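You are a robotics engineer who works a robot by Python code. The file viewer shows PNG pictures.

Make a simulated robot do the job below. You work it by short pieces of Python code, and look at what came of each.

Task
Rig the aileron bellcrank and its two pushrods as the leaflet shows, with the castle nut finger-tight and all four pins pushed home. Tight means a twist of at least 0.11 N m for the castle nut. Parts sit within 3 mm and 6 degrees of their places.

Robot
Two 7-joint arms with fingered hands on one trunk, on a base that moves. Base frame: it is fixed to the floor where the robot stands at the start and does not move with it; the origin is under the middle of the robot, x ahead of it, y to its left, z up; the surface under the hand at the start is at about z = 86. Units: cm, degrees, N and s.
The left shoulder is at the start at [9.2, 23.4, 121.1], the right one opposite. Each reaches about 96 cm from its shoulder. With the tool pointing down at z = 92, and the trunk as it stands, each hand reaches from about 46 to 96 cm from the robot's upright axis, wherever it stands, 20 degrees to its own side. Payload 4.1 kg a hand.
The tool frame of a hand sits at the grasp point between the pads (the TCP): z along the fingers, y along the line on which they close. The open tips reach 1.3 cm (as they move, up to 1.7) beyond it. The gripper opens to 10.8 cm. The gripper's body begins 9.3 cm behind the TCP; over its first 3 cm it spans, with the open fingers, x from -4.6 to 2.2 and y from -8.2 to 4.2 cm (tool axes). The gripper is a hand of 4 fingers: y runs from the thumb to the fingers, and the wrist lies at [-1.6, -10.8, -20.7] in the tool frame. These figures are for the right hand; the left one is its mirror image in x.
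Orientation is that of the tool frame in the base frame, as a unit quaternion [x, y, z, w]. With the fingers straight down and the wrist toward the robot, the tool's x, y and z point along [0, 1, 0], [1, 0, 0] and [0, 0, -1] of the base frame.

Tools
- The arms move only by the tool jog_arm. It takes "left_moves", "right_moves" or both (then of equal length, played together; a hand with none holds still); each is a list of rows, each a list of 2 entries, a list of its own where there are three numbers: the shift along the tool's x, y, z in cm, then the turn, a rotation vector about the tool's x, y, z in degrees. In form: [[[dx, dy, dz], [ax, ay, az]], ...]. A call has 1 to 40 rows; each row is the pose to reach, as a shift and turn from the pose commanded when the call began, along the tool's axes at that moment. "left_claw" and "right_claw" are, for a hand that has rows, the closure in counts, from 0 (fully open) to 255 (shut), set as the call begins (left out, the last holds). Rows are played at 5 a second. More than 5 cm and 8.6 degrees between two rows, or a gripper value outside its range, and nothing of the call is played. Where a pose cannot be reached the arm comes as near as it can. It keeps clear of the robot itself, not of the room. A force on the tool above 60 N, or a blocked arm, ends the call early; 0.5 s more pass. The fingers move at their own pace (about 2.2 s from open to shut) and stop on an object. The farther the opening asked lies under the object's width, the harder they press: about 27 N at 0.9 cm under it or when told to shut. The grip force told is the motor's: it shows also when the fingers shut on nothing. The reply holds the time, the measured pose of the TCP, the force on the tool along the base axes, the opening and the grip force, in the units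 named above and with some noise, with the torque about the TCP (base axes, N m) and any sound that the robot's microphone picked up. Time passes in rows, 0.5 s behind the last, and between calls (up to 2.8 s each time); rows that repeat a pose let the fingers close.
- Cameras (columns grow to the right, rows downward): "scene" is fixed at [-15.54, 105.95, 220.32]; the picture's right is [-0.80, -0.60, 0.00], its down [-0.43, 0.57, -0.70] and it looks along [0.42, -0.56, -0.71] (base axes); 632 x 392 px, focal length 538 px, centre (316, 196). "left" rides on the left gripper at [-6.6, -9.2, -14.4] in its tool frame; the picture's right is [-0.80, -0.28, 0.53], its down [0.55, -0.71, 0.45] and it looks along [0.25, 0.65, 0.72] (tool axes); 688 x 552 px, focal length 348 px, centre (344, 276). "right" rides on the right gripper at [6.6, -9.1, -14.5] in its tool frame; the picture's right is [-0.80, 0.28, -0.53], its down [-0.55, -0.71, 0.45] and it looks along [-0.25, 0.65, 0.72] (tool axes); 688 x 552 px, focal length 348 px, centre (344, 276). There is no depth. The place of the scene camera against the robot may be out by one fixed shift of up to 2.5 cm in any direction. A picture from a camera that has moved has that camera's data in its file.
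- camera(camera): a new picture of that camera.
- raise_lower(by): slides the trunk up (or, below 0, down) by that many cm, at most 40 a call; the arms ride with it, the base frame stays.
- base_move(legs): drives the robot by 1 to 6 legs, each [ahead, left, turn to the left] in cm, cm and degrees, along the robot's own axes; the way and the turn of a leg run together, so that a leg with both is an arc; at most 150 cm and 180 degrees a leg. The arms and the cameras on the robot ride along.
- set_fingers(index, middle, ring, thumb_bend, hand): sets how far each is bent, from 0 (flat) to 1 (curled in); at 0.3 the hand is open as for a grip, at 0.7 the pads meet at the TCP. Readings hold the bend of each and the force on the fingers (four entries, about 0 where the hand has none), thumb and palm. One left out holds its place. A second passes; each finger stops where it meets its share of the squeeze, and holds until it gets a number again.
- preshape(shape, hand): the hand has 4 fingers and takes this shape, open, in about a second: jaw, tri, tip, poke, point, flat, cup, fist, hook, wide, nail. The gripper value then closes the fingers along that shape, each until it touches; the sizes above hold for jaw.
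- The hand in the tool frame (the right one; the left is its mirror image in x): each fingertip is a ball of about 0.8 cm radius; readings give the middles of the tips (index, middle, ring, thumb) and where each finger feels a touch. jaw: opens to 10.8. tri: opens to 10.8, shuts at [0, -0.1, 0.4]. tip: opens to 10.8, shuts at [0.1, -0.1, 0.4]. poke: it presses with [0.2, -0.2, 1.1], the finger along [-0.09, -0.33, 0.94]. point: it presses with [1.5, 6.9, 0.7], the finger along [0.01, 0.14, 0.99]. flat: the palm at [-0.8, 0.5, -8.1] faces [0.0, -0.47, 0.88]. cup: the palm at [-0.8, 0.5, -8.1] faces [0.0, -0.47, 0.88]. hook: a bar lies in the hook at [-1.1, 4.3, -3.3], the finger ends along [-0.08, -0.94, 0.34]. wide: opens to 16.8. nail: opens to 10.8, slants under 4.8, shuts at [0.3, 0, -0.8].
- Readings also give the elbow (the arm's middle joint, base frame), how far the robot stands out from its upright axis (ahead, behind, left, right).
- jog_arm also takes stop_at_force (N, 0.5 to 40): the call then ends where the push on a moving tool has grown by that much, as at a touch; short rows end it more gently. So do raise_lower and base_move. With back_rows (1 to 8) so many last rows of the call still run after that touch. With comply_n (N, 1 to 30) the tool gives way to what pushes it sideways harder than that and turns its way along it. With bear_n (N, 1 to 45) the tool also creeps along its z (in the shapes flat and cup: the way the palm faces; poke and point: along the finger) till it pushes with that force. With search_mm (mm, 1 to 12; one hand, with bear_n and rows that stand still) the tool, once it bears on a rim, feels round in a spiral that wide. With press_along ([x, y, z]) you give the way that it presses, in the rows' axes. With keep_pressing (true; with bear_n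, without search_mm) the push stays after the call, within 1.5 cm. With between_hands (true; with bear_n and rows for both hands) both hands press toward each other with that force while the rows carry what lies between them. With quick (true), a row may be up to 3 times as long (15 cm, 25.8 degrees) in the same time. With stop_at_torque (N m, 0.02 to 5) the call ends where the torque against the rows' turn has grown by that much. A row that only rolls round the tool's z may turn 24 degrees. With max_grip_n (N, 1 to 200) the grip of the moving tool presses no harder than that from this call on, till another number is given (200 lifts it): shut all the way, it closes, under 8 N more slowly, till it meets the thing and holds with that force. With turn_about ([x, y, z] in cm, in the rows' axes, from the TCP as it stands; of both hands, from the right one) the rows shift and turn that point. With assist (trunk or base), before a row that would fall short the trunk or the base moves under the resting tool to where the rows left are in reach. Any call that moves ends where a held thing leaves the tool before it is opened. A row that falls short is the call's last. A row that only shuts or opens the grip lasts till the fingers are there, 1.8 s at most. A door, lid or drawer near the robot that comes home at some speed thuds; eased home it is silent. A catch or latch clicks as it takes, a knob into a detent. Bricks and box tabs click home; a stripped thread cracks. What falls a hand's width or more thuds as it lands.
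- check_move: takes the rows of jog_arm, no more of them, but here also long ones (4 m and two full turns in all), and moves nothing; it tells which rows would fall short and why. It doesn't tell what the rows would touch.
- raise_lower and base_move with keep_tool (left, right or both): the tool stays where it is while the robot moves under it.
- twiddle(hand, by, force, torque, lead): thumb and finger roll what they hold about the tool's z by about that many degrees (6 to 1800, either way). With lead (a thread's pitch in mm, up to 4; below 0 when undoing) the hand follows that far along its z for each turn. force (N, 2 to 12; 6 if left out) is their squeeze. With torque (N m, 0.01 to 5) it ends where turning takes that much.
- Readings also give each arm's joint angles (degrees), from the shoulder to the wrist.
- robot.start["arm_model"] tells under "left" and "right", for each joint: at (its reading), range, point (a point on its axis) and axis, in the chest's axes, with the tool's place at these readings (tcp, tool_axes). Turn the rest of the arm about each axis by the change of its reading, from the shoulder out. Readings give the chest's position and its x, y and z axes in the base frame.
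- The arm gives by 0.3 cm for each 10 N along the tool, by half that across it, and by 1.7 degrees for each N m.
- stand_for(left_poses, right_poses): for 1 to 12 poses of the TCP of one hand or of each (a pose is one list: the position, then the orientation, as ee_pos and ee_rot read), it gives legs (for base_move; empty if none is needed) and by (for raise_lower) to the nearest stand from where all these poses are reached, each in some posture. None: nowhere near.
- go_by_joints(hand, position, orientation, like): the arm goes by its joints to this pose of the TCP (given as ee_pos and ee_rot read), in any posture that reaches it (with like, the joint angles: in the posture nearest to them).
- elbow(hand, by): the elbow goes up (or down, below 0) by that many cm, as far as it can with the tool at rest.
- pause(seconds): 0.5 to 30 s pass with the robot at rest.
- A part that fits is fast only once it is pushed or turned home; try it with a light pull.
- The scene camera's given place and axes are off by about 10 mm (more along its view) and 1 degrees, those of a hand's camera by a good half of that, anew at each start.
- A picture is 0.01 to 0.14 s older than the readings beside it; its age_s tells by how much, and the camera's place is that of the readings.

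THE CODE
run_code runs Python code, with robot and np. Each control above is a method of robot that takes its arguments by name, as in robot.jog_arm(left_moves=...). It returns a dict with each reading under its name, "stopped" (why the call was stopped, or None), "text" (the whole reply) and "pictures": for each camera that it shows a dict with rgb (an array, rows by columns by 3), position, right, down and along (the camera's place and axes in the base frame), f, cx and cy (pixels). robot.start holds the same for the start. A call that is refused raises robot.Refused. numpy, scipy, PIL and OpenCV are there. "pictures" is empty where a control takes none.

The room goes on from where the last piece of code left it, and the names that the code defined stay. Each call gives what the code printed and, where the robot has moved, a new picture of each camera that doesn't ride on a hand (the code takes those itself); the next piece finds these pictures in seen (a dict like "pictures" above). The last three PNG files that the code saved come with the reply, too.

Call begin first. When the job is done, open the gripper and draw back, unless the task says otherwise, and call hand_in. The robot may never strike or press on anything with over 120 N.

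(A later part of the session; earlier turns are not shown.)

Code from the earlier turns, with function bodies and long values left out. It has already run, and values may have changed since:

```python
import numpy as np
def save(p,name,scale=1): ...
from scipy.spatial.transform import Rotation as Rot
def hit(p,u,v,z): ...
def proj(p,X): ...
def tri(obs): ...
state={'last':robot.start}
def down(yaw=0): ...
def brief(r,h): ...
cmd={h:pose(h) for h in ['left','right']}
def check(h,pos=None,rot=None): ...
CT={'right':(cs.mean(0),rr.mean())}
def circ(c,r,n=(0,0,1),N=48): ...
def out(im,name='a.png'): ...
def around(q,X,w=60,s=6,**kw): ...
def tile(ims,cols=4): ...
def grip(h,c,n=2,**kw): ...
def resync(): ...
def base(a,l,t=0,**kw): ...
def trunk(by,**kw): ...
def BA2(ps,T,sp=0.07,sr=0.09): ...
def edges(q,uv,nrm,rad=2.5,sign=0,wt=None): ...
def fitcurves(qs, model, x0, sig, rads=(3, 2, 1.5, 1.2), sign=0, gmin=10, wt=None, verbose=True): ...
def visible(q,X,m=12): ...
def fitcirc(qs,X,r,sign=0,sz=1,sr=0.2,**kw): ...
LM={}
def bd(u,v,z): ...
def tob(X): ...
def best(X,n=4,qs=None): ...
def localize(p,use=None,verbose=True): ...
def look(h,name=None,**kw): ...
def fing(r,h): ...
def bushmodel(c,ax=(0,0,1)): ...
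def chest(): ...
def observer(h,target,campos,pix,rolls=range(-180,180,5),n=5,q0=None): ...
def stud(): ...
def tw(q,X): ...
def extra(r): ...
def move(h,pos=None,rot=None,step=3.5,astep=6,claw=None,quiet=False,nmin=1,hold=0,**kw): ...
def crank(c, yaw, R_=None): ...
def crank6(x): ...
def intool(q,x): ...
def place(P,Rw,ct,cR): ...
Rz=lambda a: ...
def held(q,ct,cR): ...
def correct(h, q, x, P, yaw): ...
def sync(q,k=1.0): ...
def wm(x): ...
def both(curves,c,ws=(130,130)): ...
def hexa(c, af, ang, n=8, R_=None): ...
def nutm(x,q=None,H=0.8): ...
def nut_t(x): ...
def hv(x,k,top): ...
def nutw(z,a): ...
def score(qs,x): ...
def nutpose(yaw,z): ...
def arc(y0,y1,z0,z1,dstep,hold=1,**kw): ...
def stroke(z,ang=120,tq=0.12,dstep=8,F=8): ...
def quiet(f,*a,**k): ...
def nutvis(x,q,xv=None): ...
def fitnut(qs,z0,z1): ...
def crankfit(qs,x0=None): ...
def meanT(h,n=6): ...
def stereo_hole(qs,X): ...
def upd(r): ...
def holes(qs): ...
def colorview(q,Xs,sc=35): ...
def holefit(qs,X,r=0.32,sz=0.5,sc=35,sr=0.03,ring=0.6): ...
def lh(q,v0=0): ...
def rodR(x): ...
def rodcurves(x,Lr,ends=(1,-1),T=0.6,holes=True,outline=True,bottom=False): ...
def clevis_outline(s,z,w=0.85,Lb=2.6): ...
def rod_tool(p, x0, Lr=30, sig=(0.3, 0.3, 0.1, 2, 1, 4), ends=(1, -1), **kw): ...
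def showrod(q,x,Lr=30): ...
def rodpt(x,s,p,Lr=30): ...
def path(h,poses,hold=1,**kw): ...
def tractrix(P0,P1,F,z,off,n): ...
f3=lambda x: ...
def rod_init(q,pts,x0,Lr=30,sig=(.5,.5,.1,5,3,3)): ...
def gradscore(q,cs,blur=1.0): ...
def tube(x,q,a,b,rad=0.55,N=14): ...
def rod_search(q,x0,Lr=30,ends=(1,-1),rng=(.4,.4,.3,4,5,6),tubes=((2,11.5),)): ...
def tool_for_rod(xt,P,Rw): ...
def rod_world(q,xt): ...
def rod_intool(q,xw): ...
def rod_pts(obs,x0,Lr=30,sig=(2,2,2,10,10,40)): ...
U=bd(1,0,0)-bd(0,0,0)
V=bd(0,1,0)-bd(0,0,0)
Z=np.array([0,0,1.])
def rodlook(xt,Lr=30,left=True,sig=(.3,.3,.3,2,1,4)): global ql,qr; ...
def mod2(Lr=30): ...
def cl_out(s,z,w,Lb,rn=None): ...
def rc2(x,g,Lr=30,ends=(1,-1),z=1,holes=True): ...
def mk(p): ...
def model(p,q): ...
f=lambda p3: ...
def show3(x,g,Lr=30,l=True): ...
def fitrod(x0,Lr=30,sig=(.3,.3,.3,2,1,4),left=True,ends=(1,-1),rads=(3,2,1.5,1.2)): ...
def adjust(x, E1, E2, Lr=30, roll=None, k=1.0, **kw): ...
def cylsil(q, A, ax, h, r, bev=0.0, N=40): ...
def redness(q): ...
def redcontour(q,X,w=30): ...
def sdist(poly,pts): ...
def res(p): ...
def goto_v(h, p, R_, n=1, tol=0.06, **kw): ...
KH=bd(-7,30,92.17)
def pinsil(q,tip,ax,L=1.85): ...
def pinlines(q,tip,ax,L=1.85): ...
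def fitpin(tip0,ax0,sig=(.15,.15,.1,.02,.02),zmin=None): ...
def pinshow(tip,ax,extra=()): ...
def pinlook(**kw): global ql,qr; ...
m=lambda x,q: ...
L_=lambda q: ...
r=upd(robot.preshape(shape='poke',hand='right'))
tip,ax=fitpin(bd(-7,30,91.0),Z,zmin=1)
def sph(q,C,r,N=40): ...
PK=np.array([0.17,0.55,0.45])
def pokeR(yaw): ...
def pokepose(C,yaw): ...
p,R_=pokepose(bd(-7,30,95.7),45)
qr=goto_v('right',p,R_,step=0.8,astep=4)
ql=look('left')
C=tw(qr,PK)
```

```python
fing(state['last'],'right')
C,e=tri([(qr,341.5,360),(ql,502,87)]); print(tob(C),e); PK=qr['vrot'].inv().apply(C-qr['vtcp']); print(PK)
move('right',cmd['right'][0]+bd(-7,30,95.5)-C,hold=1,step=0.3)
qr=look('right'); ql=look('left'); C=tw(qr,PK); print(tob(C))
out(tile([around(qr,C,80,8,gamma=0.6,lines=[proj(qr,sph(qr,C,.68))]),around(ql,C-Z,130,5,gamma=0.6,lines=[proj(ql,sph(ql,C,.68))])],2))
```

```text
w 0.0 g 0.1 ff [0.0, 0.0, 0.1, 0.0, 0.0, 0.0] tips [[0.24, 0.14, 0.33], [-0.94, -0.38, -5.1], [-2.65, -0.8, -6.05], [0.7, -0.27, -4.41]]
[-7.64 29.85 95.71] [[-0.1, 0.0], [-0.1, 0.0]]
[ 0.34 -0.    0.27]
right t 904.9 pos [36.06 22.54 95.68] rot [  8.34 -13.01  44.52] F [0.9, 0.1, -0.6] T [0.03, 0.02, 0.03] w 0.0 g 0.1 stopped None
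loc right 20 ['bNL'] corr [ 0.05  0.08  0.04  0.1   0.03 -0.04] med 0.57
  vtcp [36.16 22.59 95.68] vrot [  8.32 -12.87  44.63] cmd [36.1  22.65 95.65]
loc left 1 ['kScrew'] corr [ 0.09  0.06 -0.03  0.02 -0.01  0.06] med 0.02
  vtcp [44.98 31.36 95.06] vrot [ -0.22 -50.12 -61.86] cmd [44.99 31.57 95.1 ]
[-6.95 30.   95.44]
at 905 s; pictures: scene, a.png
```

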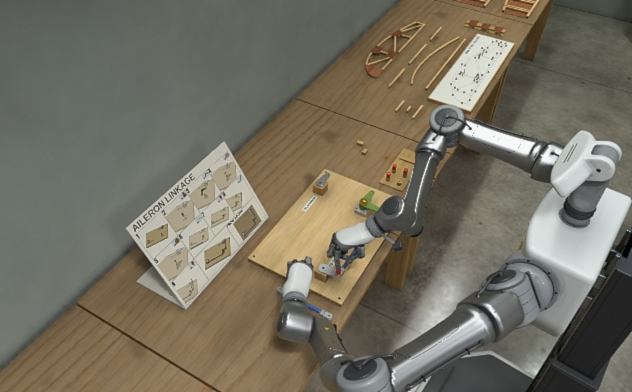

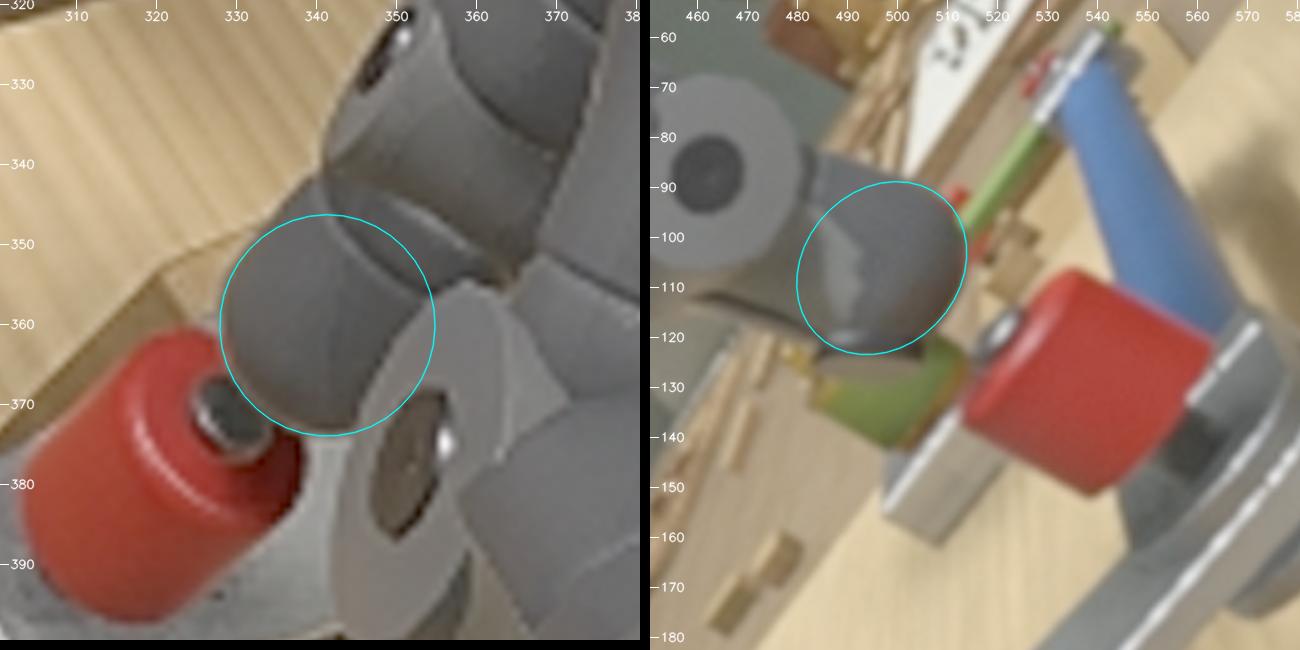

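```python
r=move('right',cmd['right'][0]-2.0*Z,step=0.12,stop_at_force=16); fing(r,'right'); extra(r)
q1=look('left')
move('right',cmd['right'][0]+2.5*Z,step=0.8)
qr=look('right'); ql=look('left')
tip,ax=fitpin(bd(-7,30,90.35),Z,zmin=1)
out(np.vstack([pinshow(tip,ax),tile([around(q1,KH,110,6,gamma=.7),around(ql,KH,110,6,gamma=.7)],2)])); print(state['sounds'])
```

```text
right t 908.6 pos [36.11 22.56 94.25] rot [  8.51 -13.51  44.61] F [4.0, 2.7, 13.4] T [0.04, -0.01, -0.02] w 0.0 g 0.0 stopped None
    ['heard: snap']
  w 0.0 g 0.0 ff [15.0, 0.1, 0.0, 0.0, 0.1, 0.0] tips [[0.22, 0.01, 0.32], [-0.94, -0.38, -5.1], [-2.65, -0.8, -6.05], [0.7, -0.27, -4.41]]
['heard: snap']
loc left 1 ['kScrew'] corr [ 0.09  0.06 -0.02  0.02 -0.01  0.06] med 0.02
  vtcp [44.94 31.35 95.09] vrot [ -0.19 -50.15 -61.86] cmd [44.99 31.57 95.1 ]
right t 909.8 pos [36.03 22.54 96.17] rot [  8.42 -12.92  44.52] F [0.1, 0.7, -0.3] T [0.0, -0.01, -0.05] w 0.0 g 0.1 stopped None
loc right 22 ['bNL'] corr [ 0.07  0.09  0.05  0.07 -0.02  0.03] med 0.56
  vtcp [36.16 22.64 96.15] vrot [  8.47 -13.    44.67] cmd [36.1  22.65 96.15]
loc left 1 ['kScrew'] corr [ 0.09  0.06 -0.02  0.02 -0.01  0.06] med 0.02
  vtcp [44.98 31.37 95.07] vrot [ -0.22 -50.13 -61.86] cmd [44.99 31.57 95.1 ]
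fit [35.914, 22.84, 90.394, -0.033, -0.007] med 0.35 n 29
tip [-7.   29.96 90.39] ax [-0.03 -0.01  1.  ]
Traceback (most recent call last):
  File "code129", line 7, in <module>
    out(np.vstack([pinshow(tip,ax),tile([around(q1,KH,110,6,gamma=.7),around(ql,KH,110,6,gamma=.7)],2)])); print(state['sounds'])
                                                                                                                 ~~~~~^^^^^^^^^^
KeyError: 'sounds'
at 910 s; pictures: scene, a.png
```

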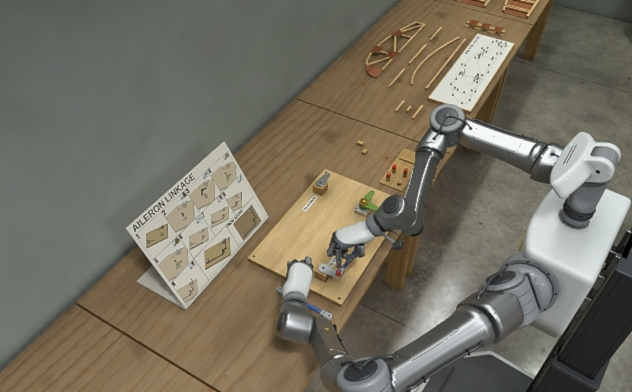

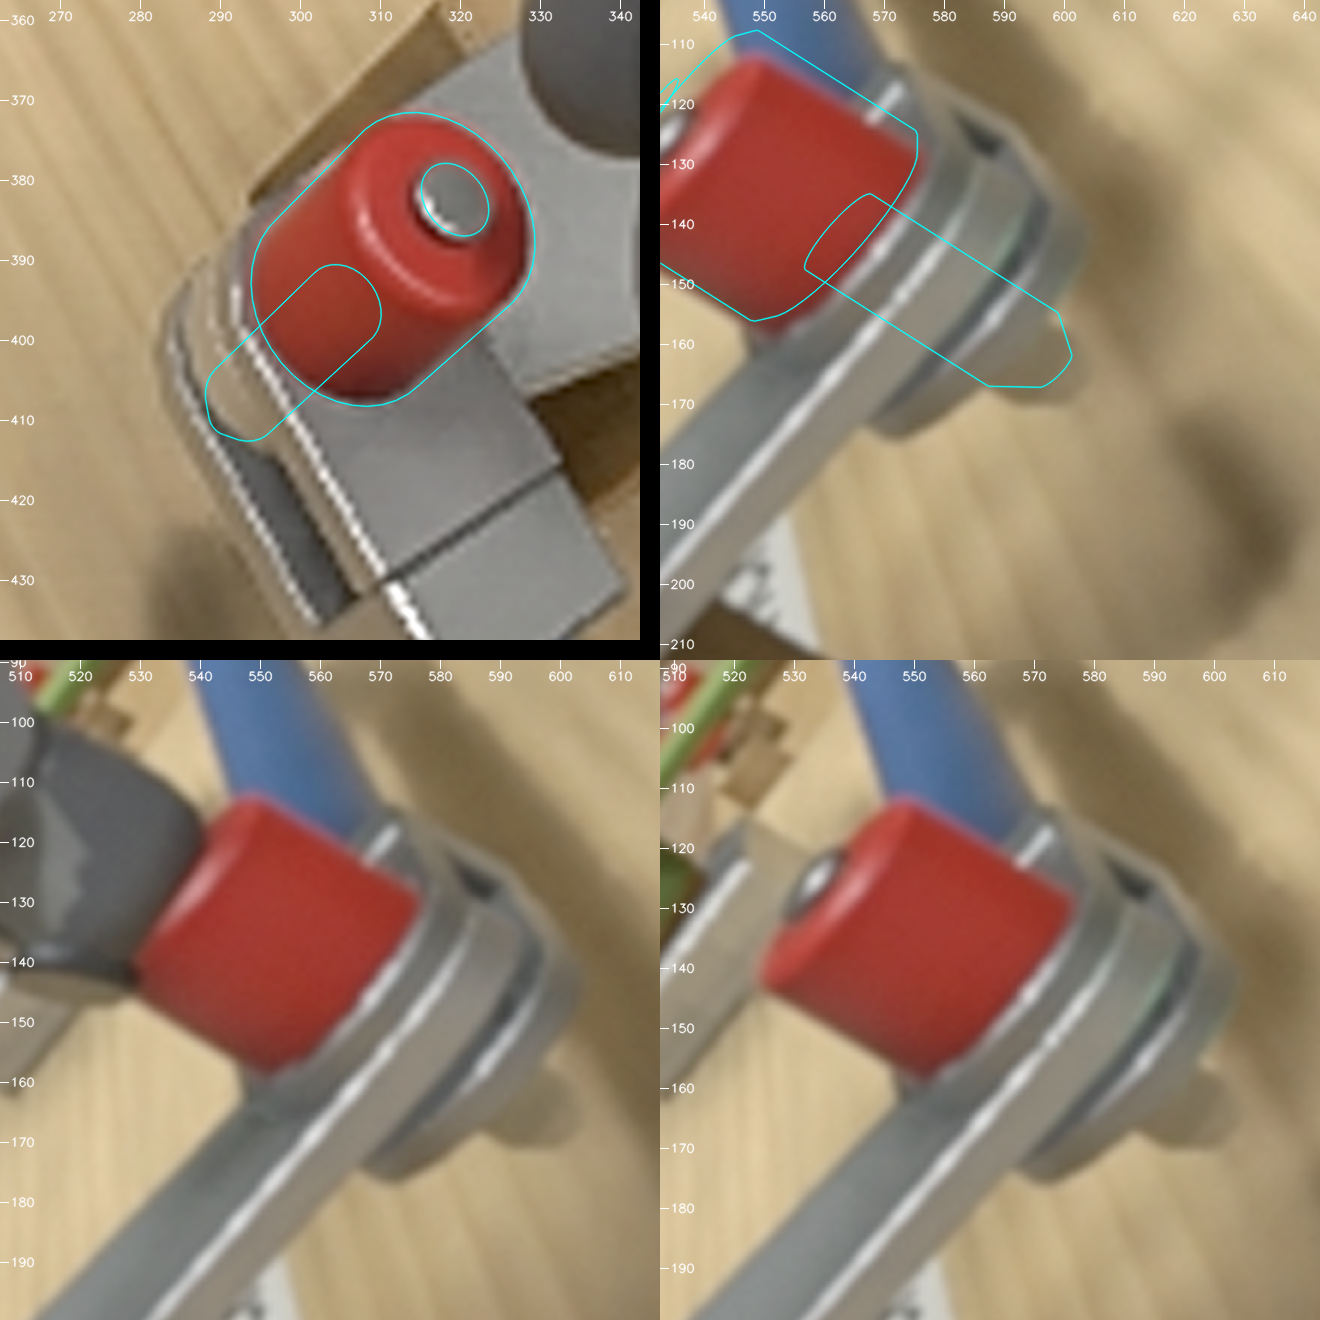

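```python
def topview(X,yaw,h=12):
    R_=down(yaw); return np.array(X)+h*Z-R_.apply(CT['right'][0]),R_
move('right',cmd['right'][0]+4*Z,step=2)
r=upd(robot.preshape(shape='tri',hand='right'))
CL=bd(-7,0,92.12)
p,R_=topview(CL,45,20); print(p,check('right',p,R_))
move('right',np.r_[p[:2],100.5],R_,claw=185); move('right',p,R_,hold=1)
qr=look('right','r.png')
L0=cmd['left']; print(check('left',L0[0]-30*V+4*Z,L0[1]),check('left',L0[0]-30*V,L0[1]))
out(around(qr,CL,70,12,gamma=.7,lines=[proj(qr,circ(CL,.33))]))
```

```text
right t 910.7 pos [ 35.92  22.67 100.23] rot [  8.42 -13.09  44.52] F [-0.4, -0.5, -0.7] T [0.01, -0.01, 0.0] w 0.0 g 0.1 stopped None
[50.29 -5.15 97.71] True
right t 914.3 pos [ 50.27  -5.26 100.56] rot [-0.25  0.08 45.23] F [-0.6, -0.7, -0.5] T [0.0, 0.0, 0.01] w 2.98 g 0.2 stopped None
right t 915.2 pos [50.3  -5.29 98.  ] rot [-0.33  0.   45.23] F [-0.6, 0.4, 0.1] T [0.0, -0.02, 0.0] w 3.0 g 0.2 stopped None
loc right 69 ['s1', 's2', 'kScrew'] corr [-0.04  0.05  0.06  0.15  0.03 -0.02] med 0.37
  vtcp [50.32 -5.28 97.88] vrot [-0.11 -0.06 45.21] cmd [50.29 -5.15 97.71]
True True
at 915 s; pictures: scene, r.png, a.png
```

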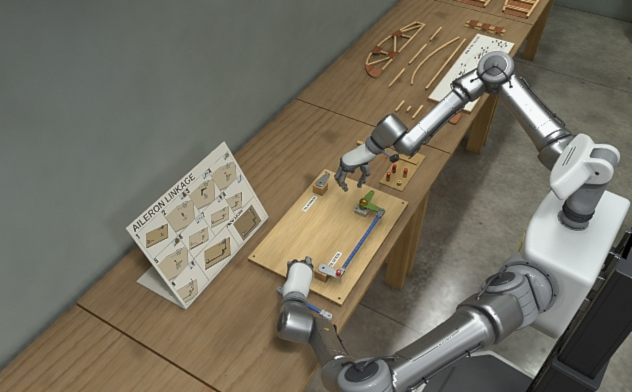

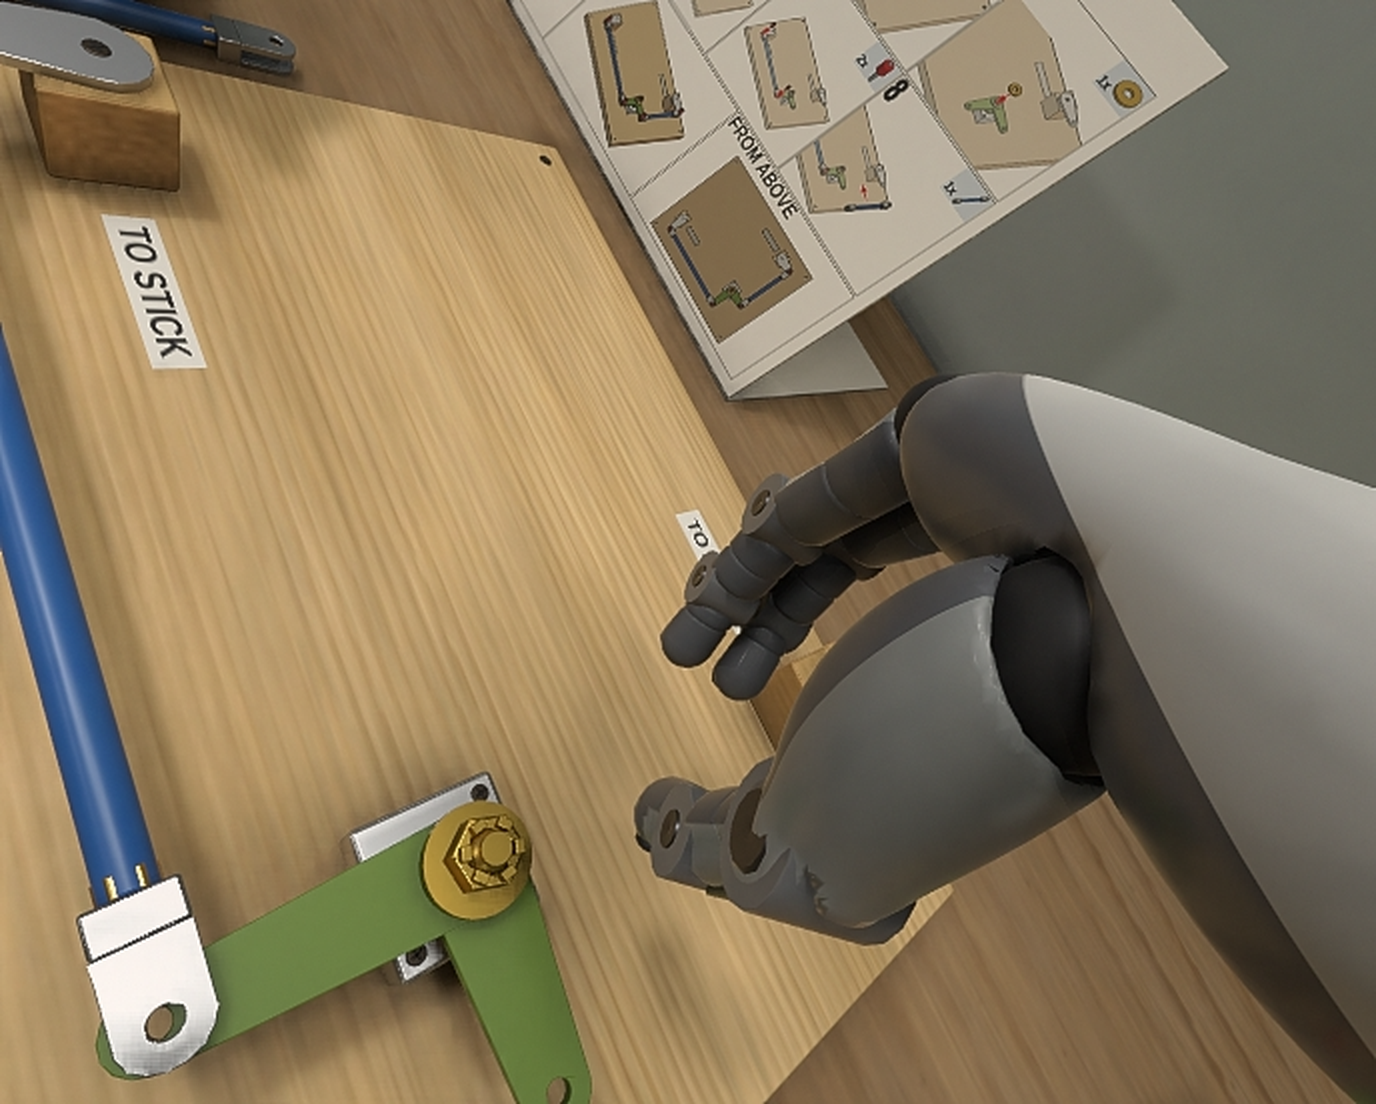

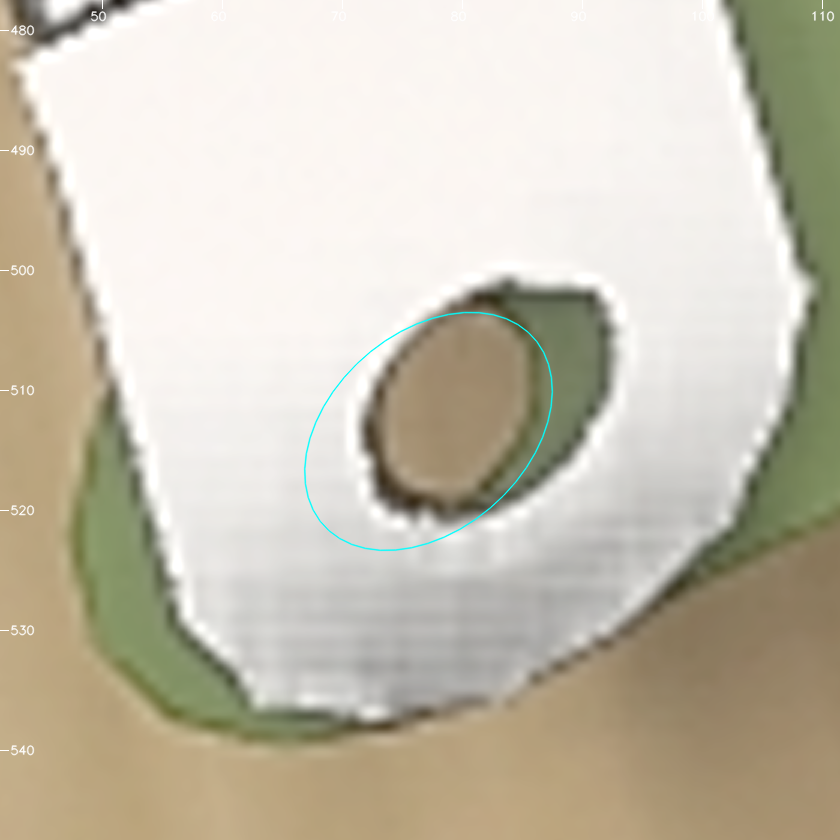

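```python
H1=hit(qr,82.3,510.7,92.12); H2=hit(qr,76.2,511.8,91.82); print(tob(H1),tob(H2))
def pickpin(k,yaw,zc=90.0):
    global qr
    P=LM[k][:3]; R_=down(yaw)
    move('right',np.r_[P[:2],99],R_,claw=188)
    pg=np.r_[P[:2],zc]-R_.apply([0.03,0.15,0])
    move('right',pg+2.5*Z,step=2.5,hold=1); qr=look('right'); sync(qr)
    b=fitcurves([qr],lambda x,q:[circ([x[0],x[1],P[2]+.05],.26,N=24)],P[:2],(.1,.1)); print('pin at',b,b-P[:2])
    qr=goto_v('right',pg,R_,step=0.8,tol=.1)
    r=grip('right',255,8,max_grip_n=7); fing(r,'right'); brief(r,'right')
    r=move('right',cmd['right'][0]+2.4*Z,step=0.4); 
    r=move('right',np.r_[cmd['right'][0][:2],100],step=2.5); fing(r,'right')
    qr=look('right')
pickpin('pin3',-39+90*0 if 0 else 141-90*1,90.0) if 0 else None
move('right',np.r_[cmd['right'][0][:2],100])
pickpin('pin1',6)
out(around(qr,qr['vtcp']-Z,110,6,gamma=.7))
```

```text
[-6.84  0.   92.12] [-7.03  0.07 91.82]
right t 916.0 pos [ 50.29  -5.34 100.14] rot [-0.25  0.08 45.23] F [0.8, 0.7, 0.8] T [-0.04, 0.02, 0.01] w 3.0 g 0.1 stopped None
right t 917.9 pos [ 47.88 -25.81  99.18] rot [0.16 0.   6.08] F [0.0, 1.1, 0.9] T [-0.02, -0.02, 0.04] w 2.92 g 0.0 stopped None
right t 919.7 pos [ 47.59 -25.85  92.85] rot [0.   0.16 6.16] F [-0.3, -0.1, 0.4] T [-0.01, 0.01, 0.01] w 2.92 g 0.1 stopped None
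loc right 71 ['bFR', 'aScrew'] corr [-0.05 -0.02 -0.03 -0.03  0.    0.06] med 0.43
  vtcp [ 47.65 -25.89  92.81] vrot [-0.04  0.13  6.14] cmd [ 47.74 -25.67  92.5 ]
fit [47.867, -25.589] med 0.25 n 24
pin at [ 47.87 -25.59] [-0.02  0.03]
right t 920.9 pos [ 47.78 -25.56  89.84] rot [-0.08  0.24  6.32] F [-0.1, 0.4, 0.1] T [0.03, 0.02, 0.04] w 2.92 g 0.0 stopped None
loc right 54 ['bFR'] corr [-0.04  0.01 -0.03  0.02 -0.06  0.01] med 0.81
  vtcp [ 47.86 -25.61  89.87] vrot [-0.07  0.15  6.18] cmd [ 47.74 -25.67  90.  ]
right t 921.4 pos [ 47.67 -25.78  90.02] rot [0.   0.16 6.  ] F [0.9, 0.3, 0.4] T [-0.02, 0.02, 0.0] w 2.92 g 0.0 stopped None
loc right 62 ['bFR'] corr [ 0.02  0.06 -0.04  0.1  -0.02 -0.02] med 0.53
  vtcp [ 47.72 -25.73  89.98] vrot [-0.06  0.08  6.17] cmd [ 47.61 -25.73  90.13]
  w 0.46 g 7.2 ff [4.2, 4.1, 0.0, 0.0, 6.0, 0.0] tips [[1.0, 0.89, 0.55], [-0.96, 0.85, 0.43], [-2.68, -0.35, -7.13], [0.03, -1.39, 0.33]]
right t 924.5 pos [ 47.68 -25.78  90.03] rot [-0.08  0.08  6.  ] F [0.7, -0.1, 0.3] T [0.0, 0.01, 0.01] w 0.46 g 7.2 stopped None
right t 926.4 pos [ 47.7  -25.65  92.34] rot [0.   0.16 6.  ] F [0.6, -0.2, 0.1] T [-0.01, 0.0, -0.04] w 0.41 g 7.2 stopped None
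right t 927.5 pos [ 47.58 -25.51 100.  ] rot [0.   0.16 6.  ] F [0.4, 0.0, -0.3] T [0.0, 0.0, 0.06] w 0.51 g 7.0 stopped None
  w 0.51 g 7.0 ff [4.0, 3.9, 0.0, 0.0, 6.1, 0.0] tips [[0.96, 0.97, 0.46], [-0.96, 0.85, 0.43], [-2.68, -0.35, -7.13], [0.03, -1.39, 0.33]]
loc right 96 ['bFR', 'aScrew', 'bNR'] corr [ 0.11 -0.05  0.08  0.03 -0.04  0.02] med 0.42
  vtcp [ 47.58 -25.64  99.9 ] vrot [-0.02  0.06  6.13] cmd [ 47.61 -25.73 100.  ]
at 928 s; pictures: scene, a.png
```

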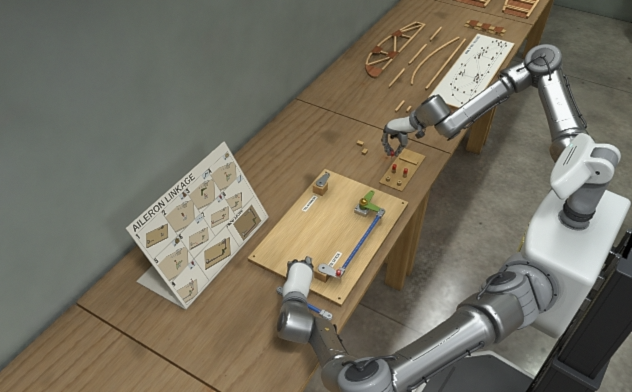

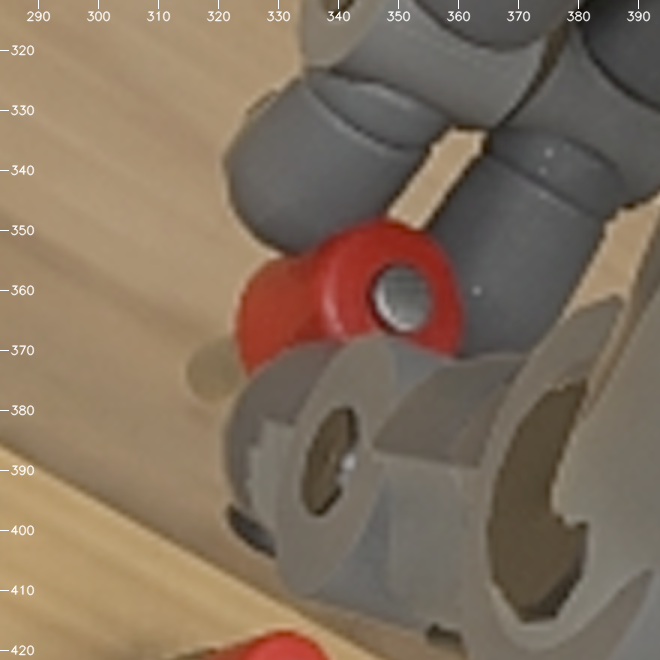

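```python
LO=(L0[0].copy(),L0[1])
move('left',LO[0]+4*Z,step=2); move('left',LO[0]+4*Z-29*V,step=3); move('left',LO[0]+1*Z-29*V,step=1.5,hold=1)
R_=down(45)
move('right',np.r_[bd(-6.9,-3,0)[:2],100],R_,step=2.5)
r=move('right',np.r_[bd(-6.9,0,0)[:2],96.3],R_,step=1.2,hold=1); fing(r,'right')
qr=look('right'); ql=look('left','l.png')
out(tile([around(qr,qr['vtcp']-[0,0,2],80,8,gamma=0.7),around(ql,qr['vtcp']-[0,0,3.0],110,6,gamma=0.7)],2))
```

```text
left t 928.4 pos [44.78 31.43 99.14] rot [ -0.18 -49.93 -61.97] F [0.5, -1.2, 0.1] T [0.0, 0.01, 0.04] w 0.0 g 0.1 stopped None
left t 931.0 pos [47.93  2.31 99.03] rot [ -0.18 -49.93 -61.97] F [-0.2, 0.6, -0.3] T [-0.03, 0.0, -0.04] w 0.0 g 0.1 stopped None
left t 932.1 pos [47.74  2.33 96.  ] rot [  0.   -49.93 -61.97] F [0.3, 0.0, -0.3] T [-0.01, 0.0, -0.02] w 0.0 g 0.0 stopped None
right t 935.1 pos [39.47 -9.9  99.74] rot [ 0.    0.17 44.97] F [0.0, -0.3, -0.4] T [-0.01, -0.01, 0.04] w 0.35 g 7.2 stopped None
right t 936.6 pos [39.29 -6.77 96.13] rot [ 0.    0.17 44.97] F [0.0, 0.2, -0.3] T [-0.03, -0.04, -0.02] w 0.4 g 7.5 stopped None
  w 0.4 g 7.5 ff [4.3, 4.0, 0.0, 0.1, 6.2, 0.0] tips [[1.0, 0.77, 0.55], [-0.96, 0.85, 0.43], [-2.68, -0.35, -7.13], [0.02, -1.37, 0.33]]
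loc right 19 ['kScrew'] corr [ 0.02  0.    0.04  0.03 -0.01  0.  ] med 0.24
  vtcp [39.33 -6.73 96.1 ] vrot [-0.04  0.03 44.95] cmd [39.23 -6.93 96.3 ]
loc left 11 ['s1', 'bFR', 'bNR'] corr [-0.01 -0.14 -0.15 -0.02  0.01  0.23] med 0.16
  vtcp [47.79  2.37 95.94] vrot [ -0.15 -50.12 -61.65] cmd [48.11  2.73 96.1 ]
at 937 s; pictures: scene, l.png, a.png
```

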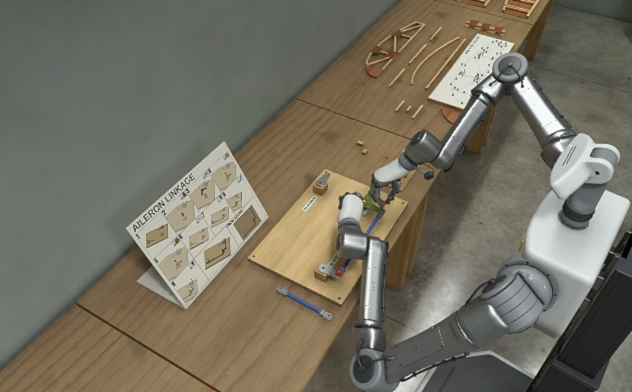

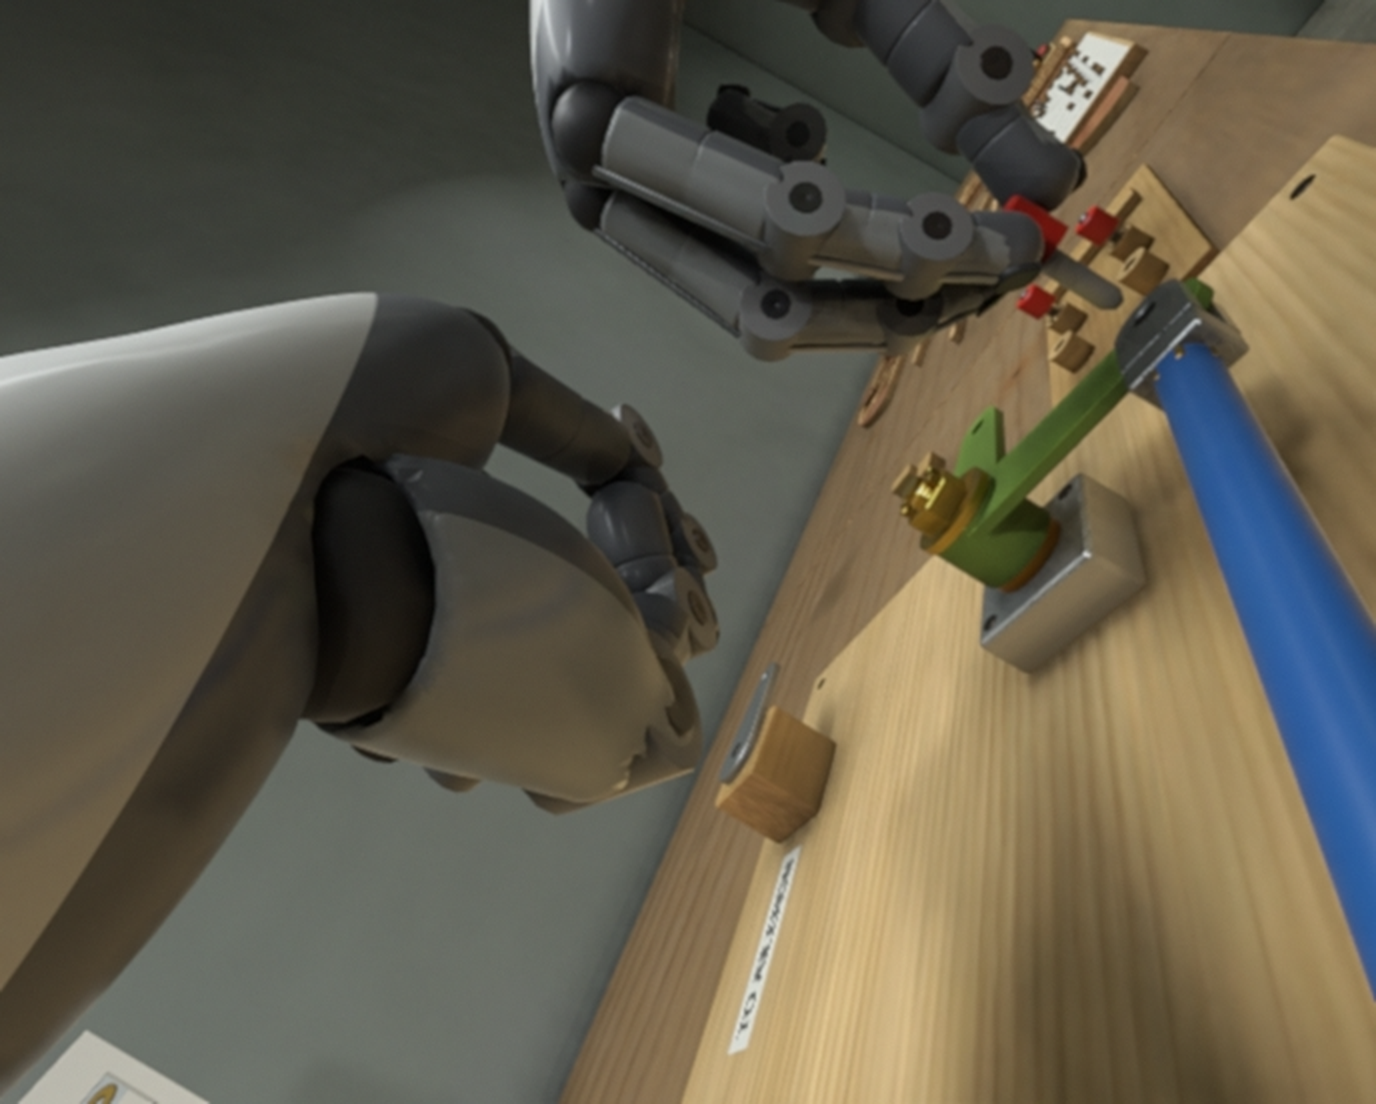

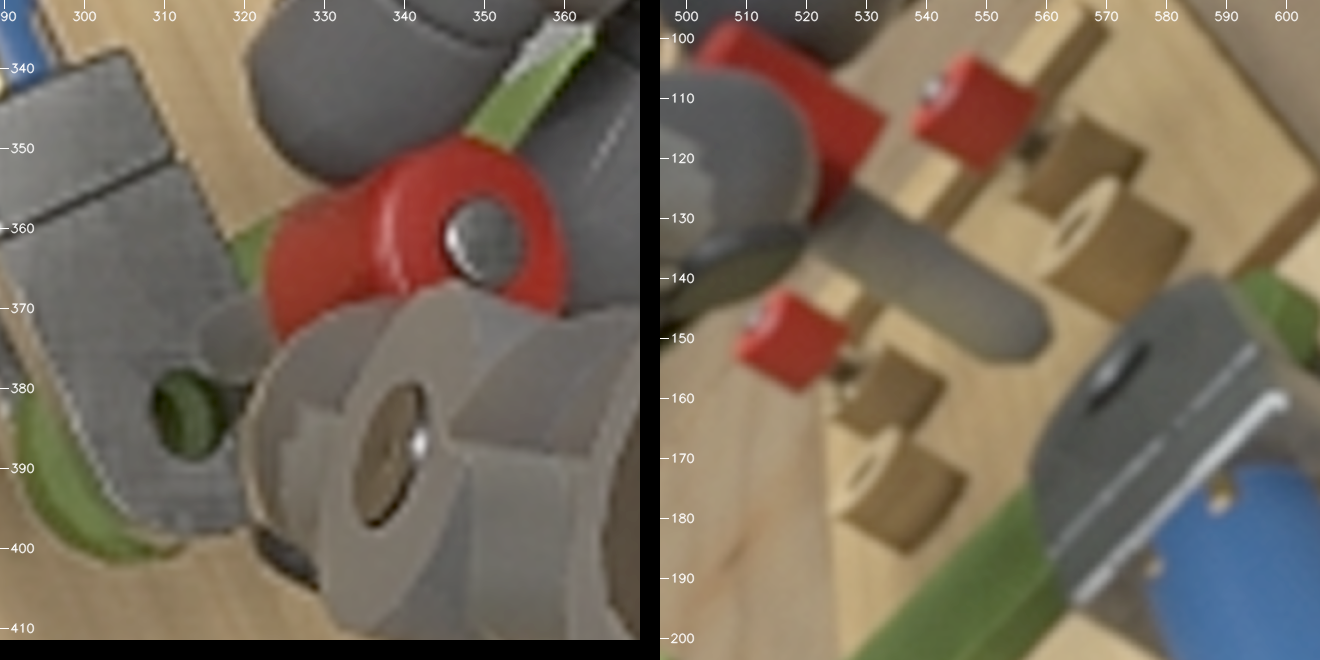

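```python
tip,e=tri([(ql,559,151),(qr,316.7,375.3)]); print(tob(tip),e)
Hh,e=tri([(qr,313.2,383.2),(ql,571.5,155.7)]); print('hole',tob(Hh),e,tob(hit(qr,313.2,383.2,92.12)))
btn=hit(qr,350.3,361.2,tip[2]+3.45); print('button',tob(btn)); ax=(btn-tip)/np.linalg.norm(btn-tip)
tipT=qr['vrot'].inv().apply(tip-qr['vtcp']); axT=qr['vrot'].inv().apply(ax); print(tipT,axT)
tgt=Hh-0.09*U+0.02*V+0.25*Z
move('right',cmd['right'][0]+tgt-tip,step=0.3,hold=1)
tip,ax=pinlook(); print('tgt',tob(tgt))
out(pinshow(tip,ax,[circ(Hh,.33)]))
```

```text
[-6.87  0.35 92.83] [[-0.8, 0.3], [-0.5, 0.3]]
hole [-6.9   0.04 92.16] [[-0.5, 0.3], [-0.9, 0.4]] [-6.83  0.04 92.12]
button [-6.87  0.21 96.28]
[0.17 0.03 3.27] [-0.03 -0.03 -1.  ]
right t 937.7 pos [39.19 -7.06 95.54] rot [ 0.    0.17 44.97] F [0.1, -0.5, -0.2] T [-0.01, -0.02, -0.02] w 0.4 g 6.7 stopped None
loc right 24 ['kScrew'] corr [-0.   -0.05  0.01 -0.01 -0.01 -0.05] med 0.24
  vtcp [39.2  -7.03 95.67] vrot [-0.06  0.05 44.9 ] cmd [39.14 -7.23 95.89]
loc left 9 ['s1', 's2', 'bFR', 'bNR'] corr [ 0.04 -0.07 -0.13 -0.04  0.03  0.12] med 0.17
  vtcp [47.84  2.43 95.93] vrot [ -0.24 -50.11 -61.74] cmd [48.11  2.73 96.1 ]
fit [39.18, -6.925, 92.326, -0.001, -0.038] med 0.4 n 46
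tip [-6.95  0.02 92.33] ax [-0.   -0.04  1.  ]
tgt [-6.99  0.06 92.41]
at 938 s; pictures: scene, a.png
```

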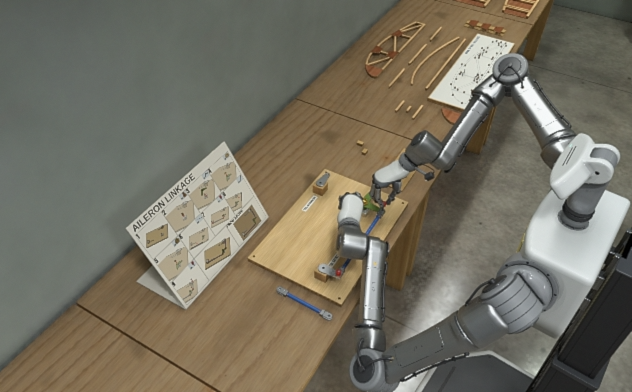

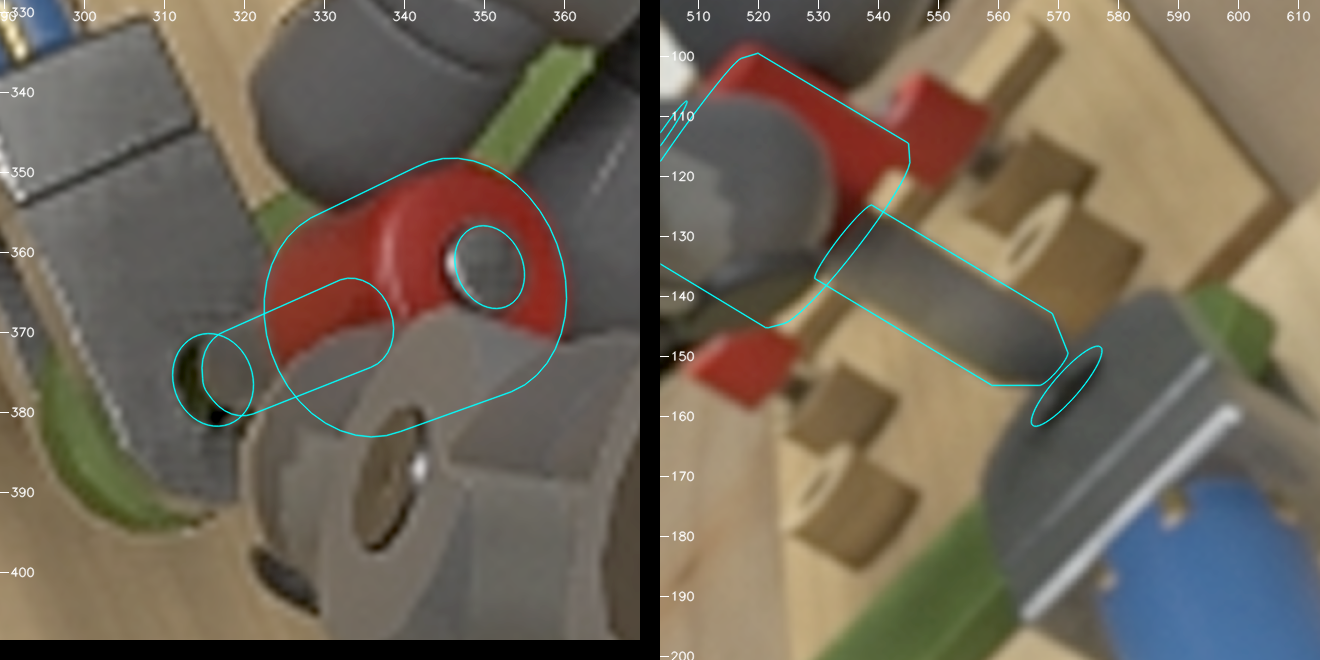

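```python
p0,R_=cmd['right']; s_=-0.1*U
ps=[(p0-0.2*Z,R_),(p0-0.4*Z+0.3*s_,R_),(p0-0.45*Z+s_,R_),(p0-0.5*Z+s_,R_)]+[(p0-a*Z+s_,R_) for a in np.arange(0.62,1.9,0.125)]
r=path('right',ps,hold=1,stop_at_force=9); fing(r,'right'); extra(r)
tip,ax=pinlook(zmin=1)
out(pinshow(tip,ax,[circ(bd(-7.03,0.0,92.12),.33)]))
```

```text
right t 941.4 pos [39.14 -6.95 93.99] rot [-0.08  0.08 44.97] F [0.4, -0.3, 4.6] T [-0.02, -0.03, 0.0] w 0.55 g 6.7 stopped None
  w 0.55 g 6.7 ff [5.2, 5.4, 0.0, 0.0, 6.9, 0.1] tips [[0.98, 0.86, 0.61], [-0.9, 0.85, 0.35], [-2.68, -0.35, -7.13], [0.02, -1.37, 0.33]]
[]
loc right 24 ['kScrew'] corr [ 0.03  0.02  0.04 -0.06 -0.05 -0.04] med 0.22
  vtcp [39.13 -6.99 93.96] vrot [ 0.01 -0.12 44.96] cmd [39.04 -7.24 94.02]
loc left 10 ['s1', 'bFR', 'bNR'] corr [-0.01 -0.13 -0.14 -0.03 -0.    0.23] med 0.15
  vtcp [47.78  2.39 95.93] vrot [ -0.16 -50.12 -61.64] cmd [48.11  2.73 96.1 ]
fit [39.134, -6.857, 90.731, -0.02, -0.044] med 0.34 n 26
tip [-6.99  0.09 90.73] ax [-0.02 -0.04  1.  ]
at 941 s; pictures: scene, a.png
```

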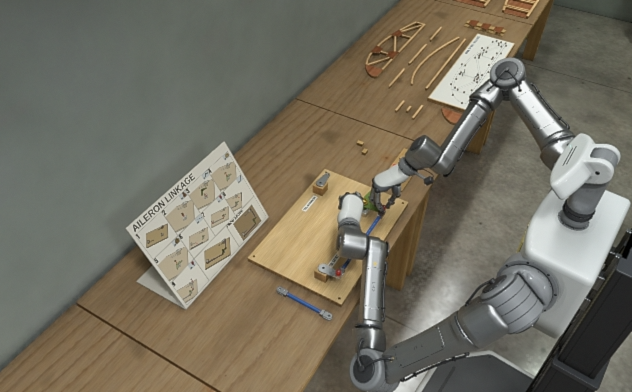

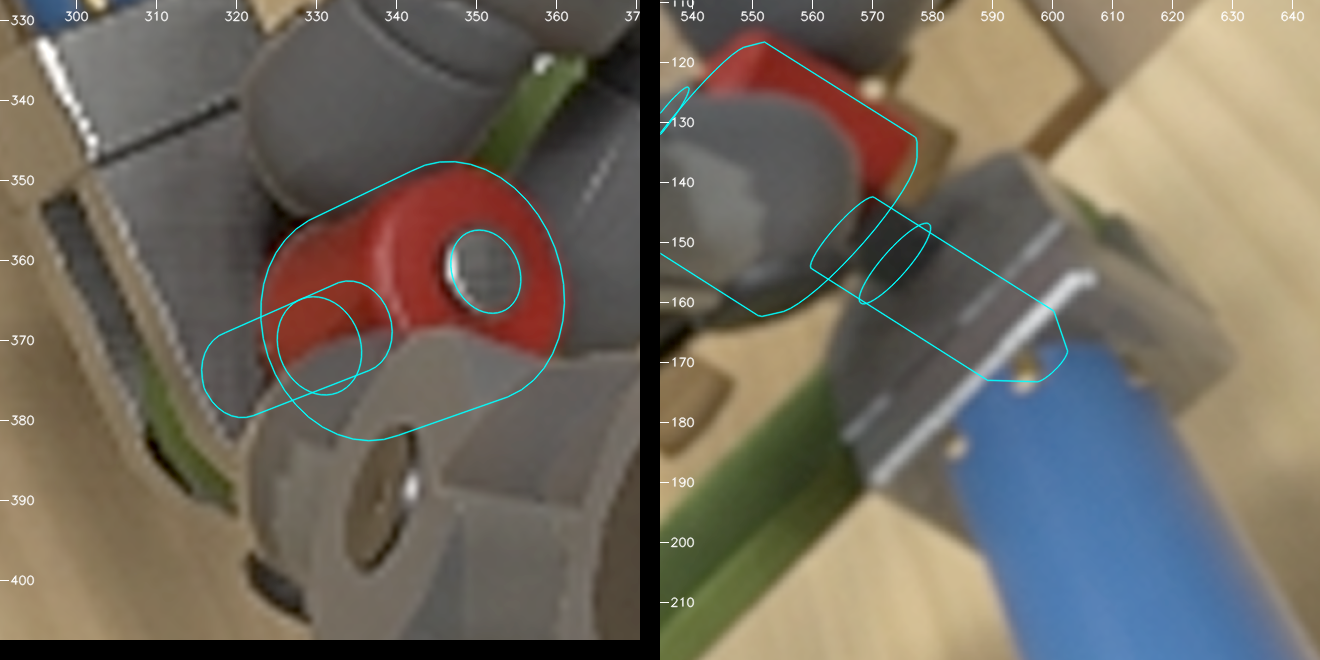

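```python
r=move('right',cmd['right'][0]-0.85*Z,step=0.1,hold=1,stop_at_force=9); fing(r,'right'); extra(r)
tip,ax=pinlook(zmin=1)
out(pinshow(tip,ax,[circ(bd(-7.03,0.0,92.12),.33)]))
```

```text
right t 943.9 pos [39.12 -6.96 93.35] rot [-0.17 -0.17 44.97] F [-0.8, -0.3, 8.5] T [-0.02, 0.02, -0.02] w 0.6 g 6.4 stopped None
  w 0.6 g 6.4 ff [5.2, 5.1, 0.1, 0.0, 8.1, 0.1] tips [[0.9, 0.83, 0.39], [-0.9, 0.85, 0.35], [-2.68, -0.35, -7.13], [0.02, -1.37, 0.33]]
[]
loc right 25 [] corr [-0.02  0.03  0.02  0.1   0.06 -0.03] med 0.32
  vtcp [39.11 -6.97 93.43] vrot [ 0.03 -0.05 44.91] cmd [39.04 -7.24 93.17]
loc left 9 ['s1', 'bFR', 'bNR'] corr [-0.01 -0.12 -0.15 -0.04  0.01  0.23] med 0.15
  vtcp [47.76  2.4  95.95] vrot [ -0.17 -50.14 -61.64] cmd [48.11  2.73 96.1 ]
fit [39.151, -6.884, 90.109, -0.09, -0.045] med 0.36 n 29
tip [-6.97  0.06 90.11] ax [-0.09 -0.05  0.99]
at 944 s; pictures: scene, a.png
```

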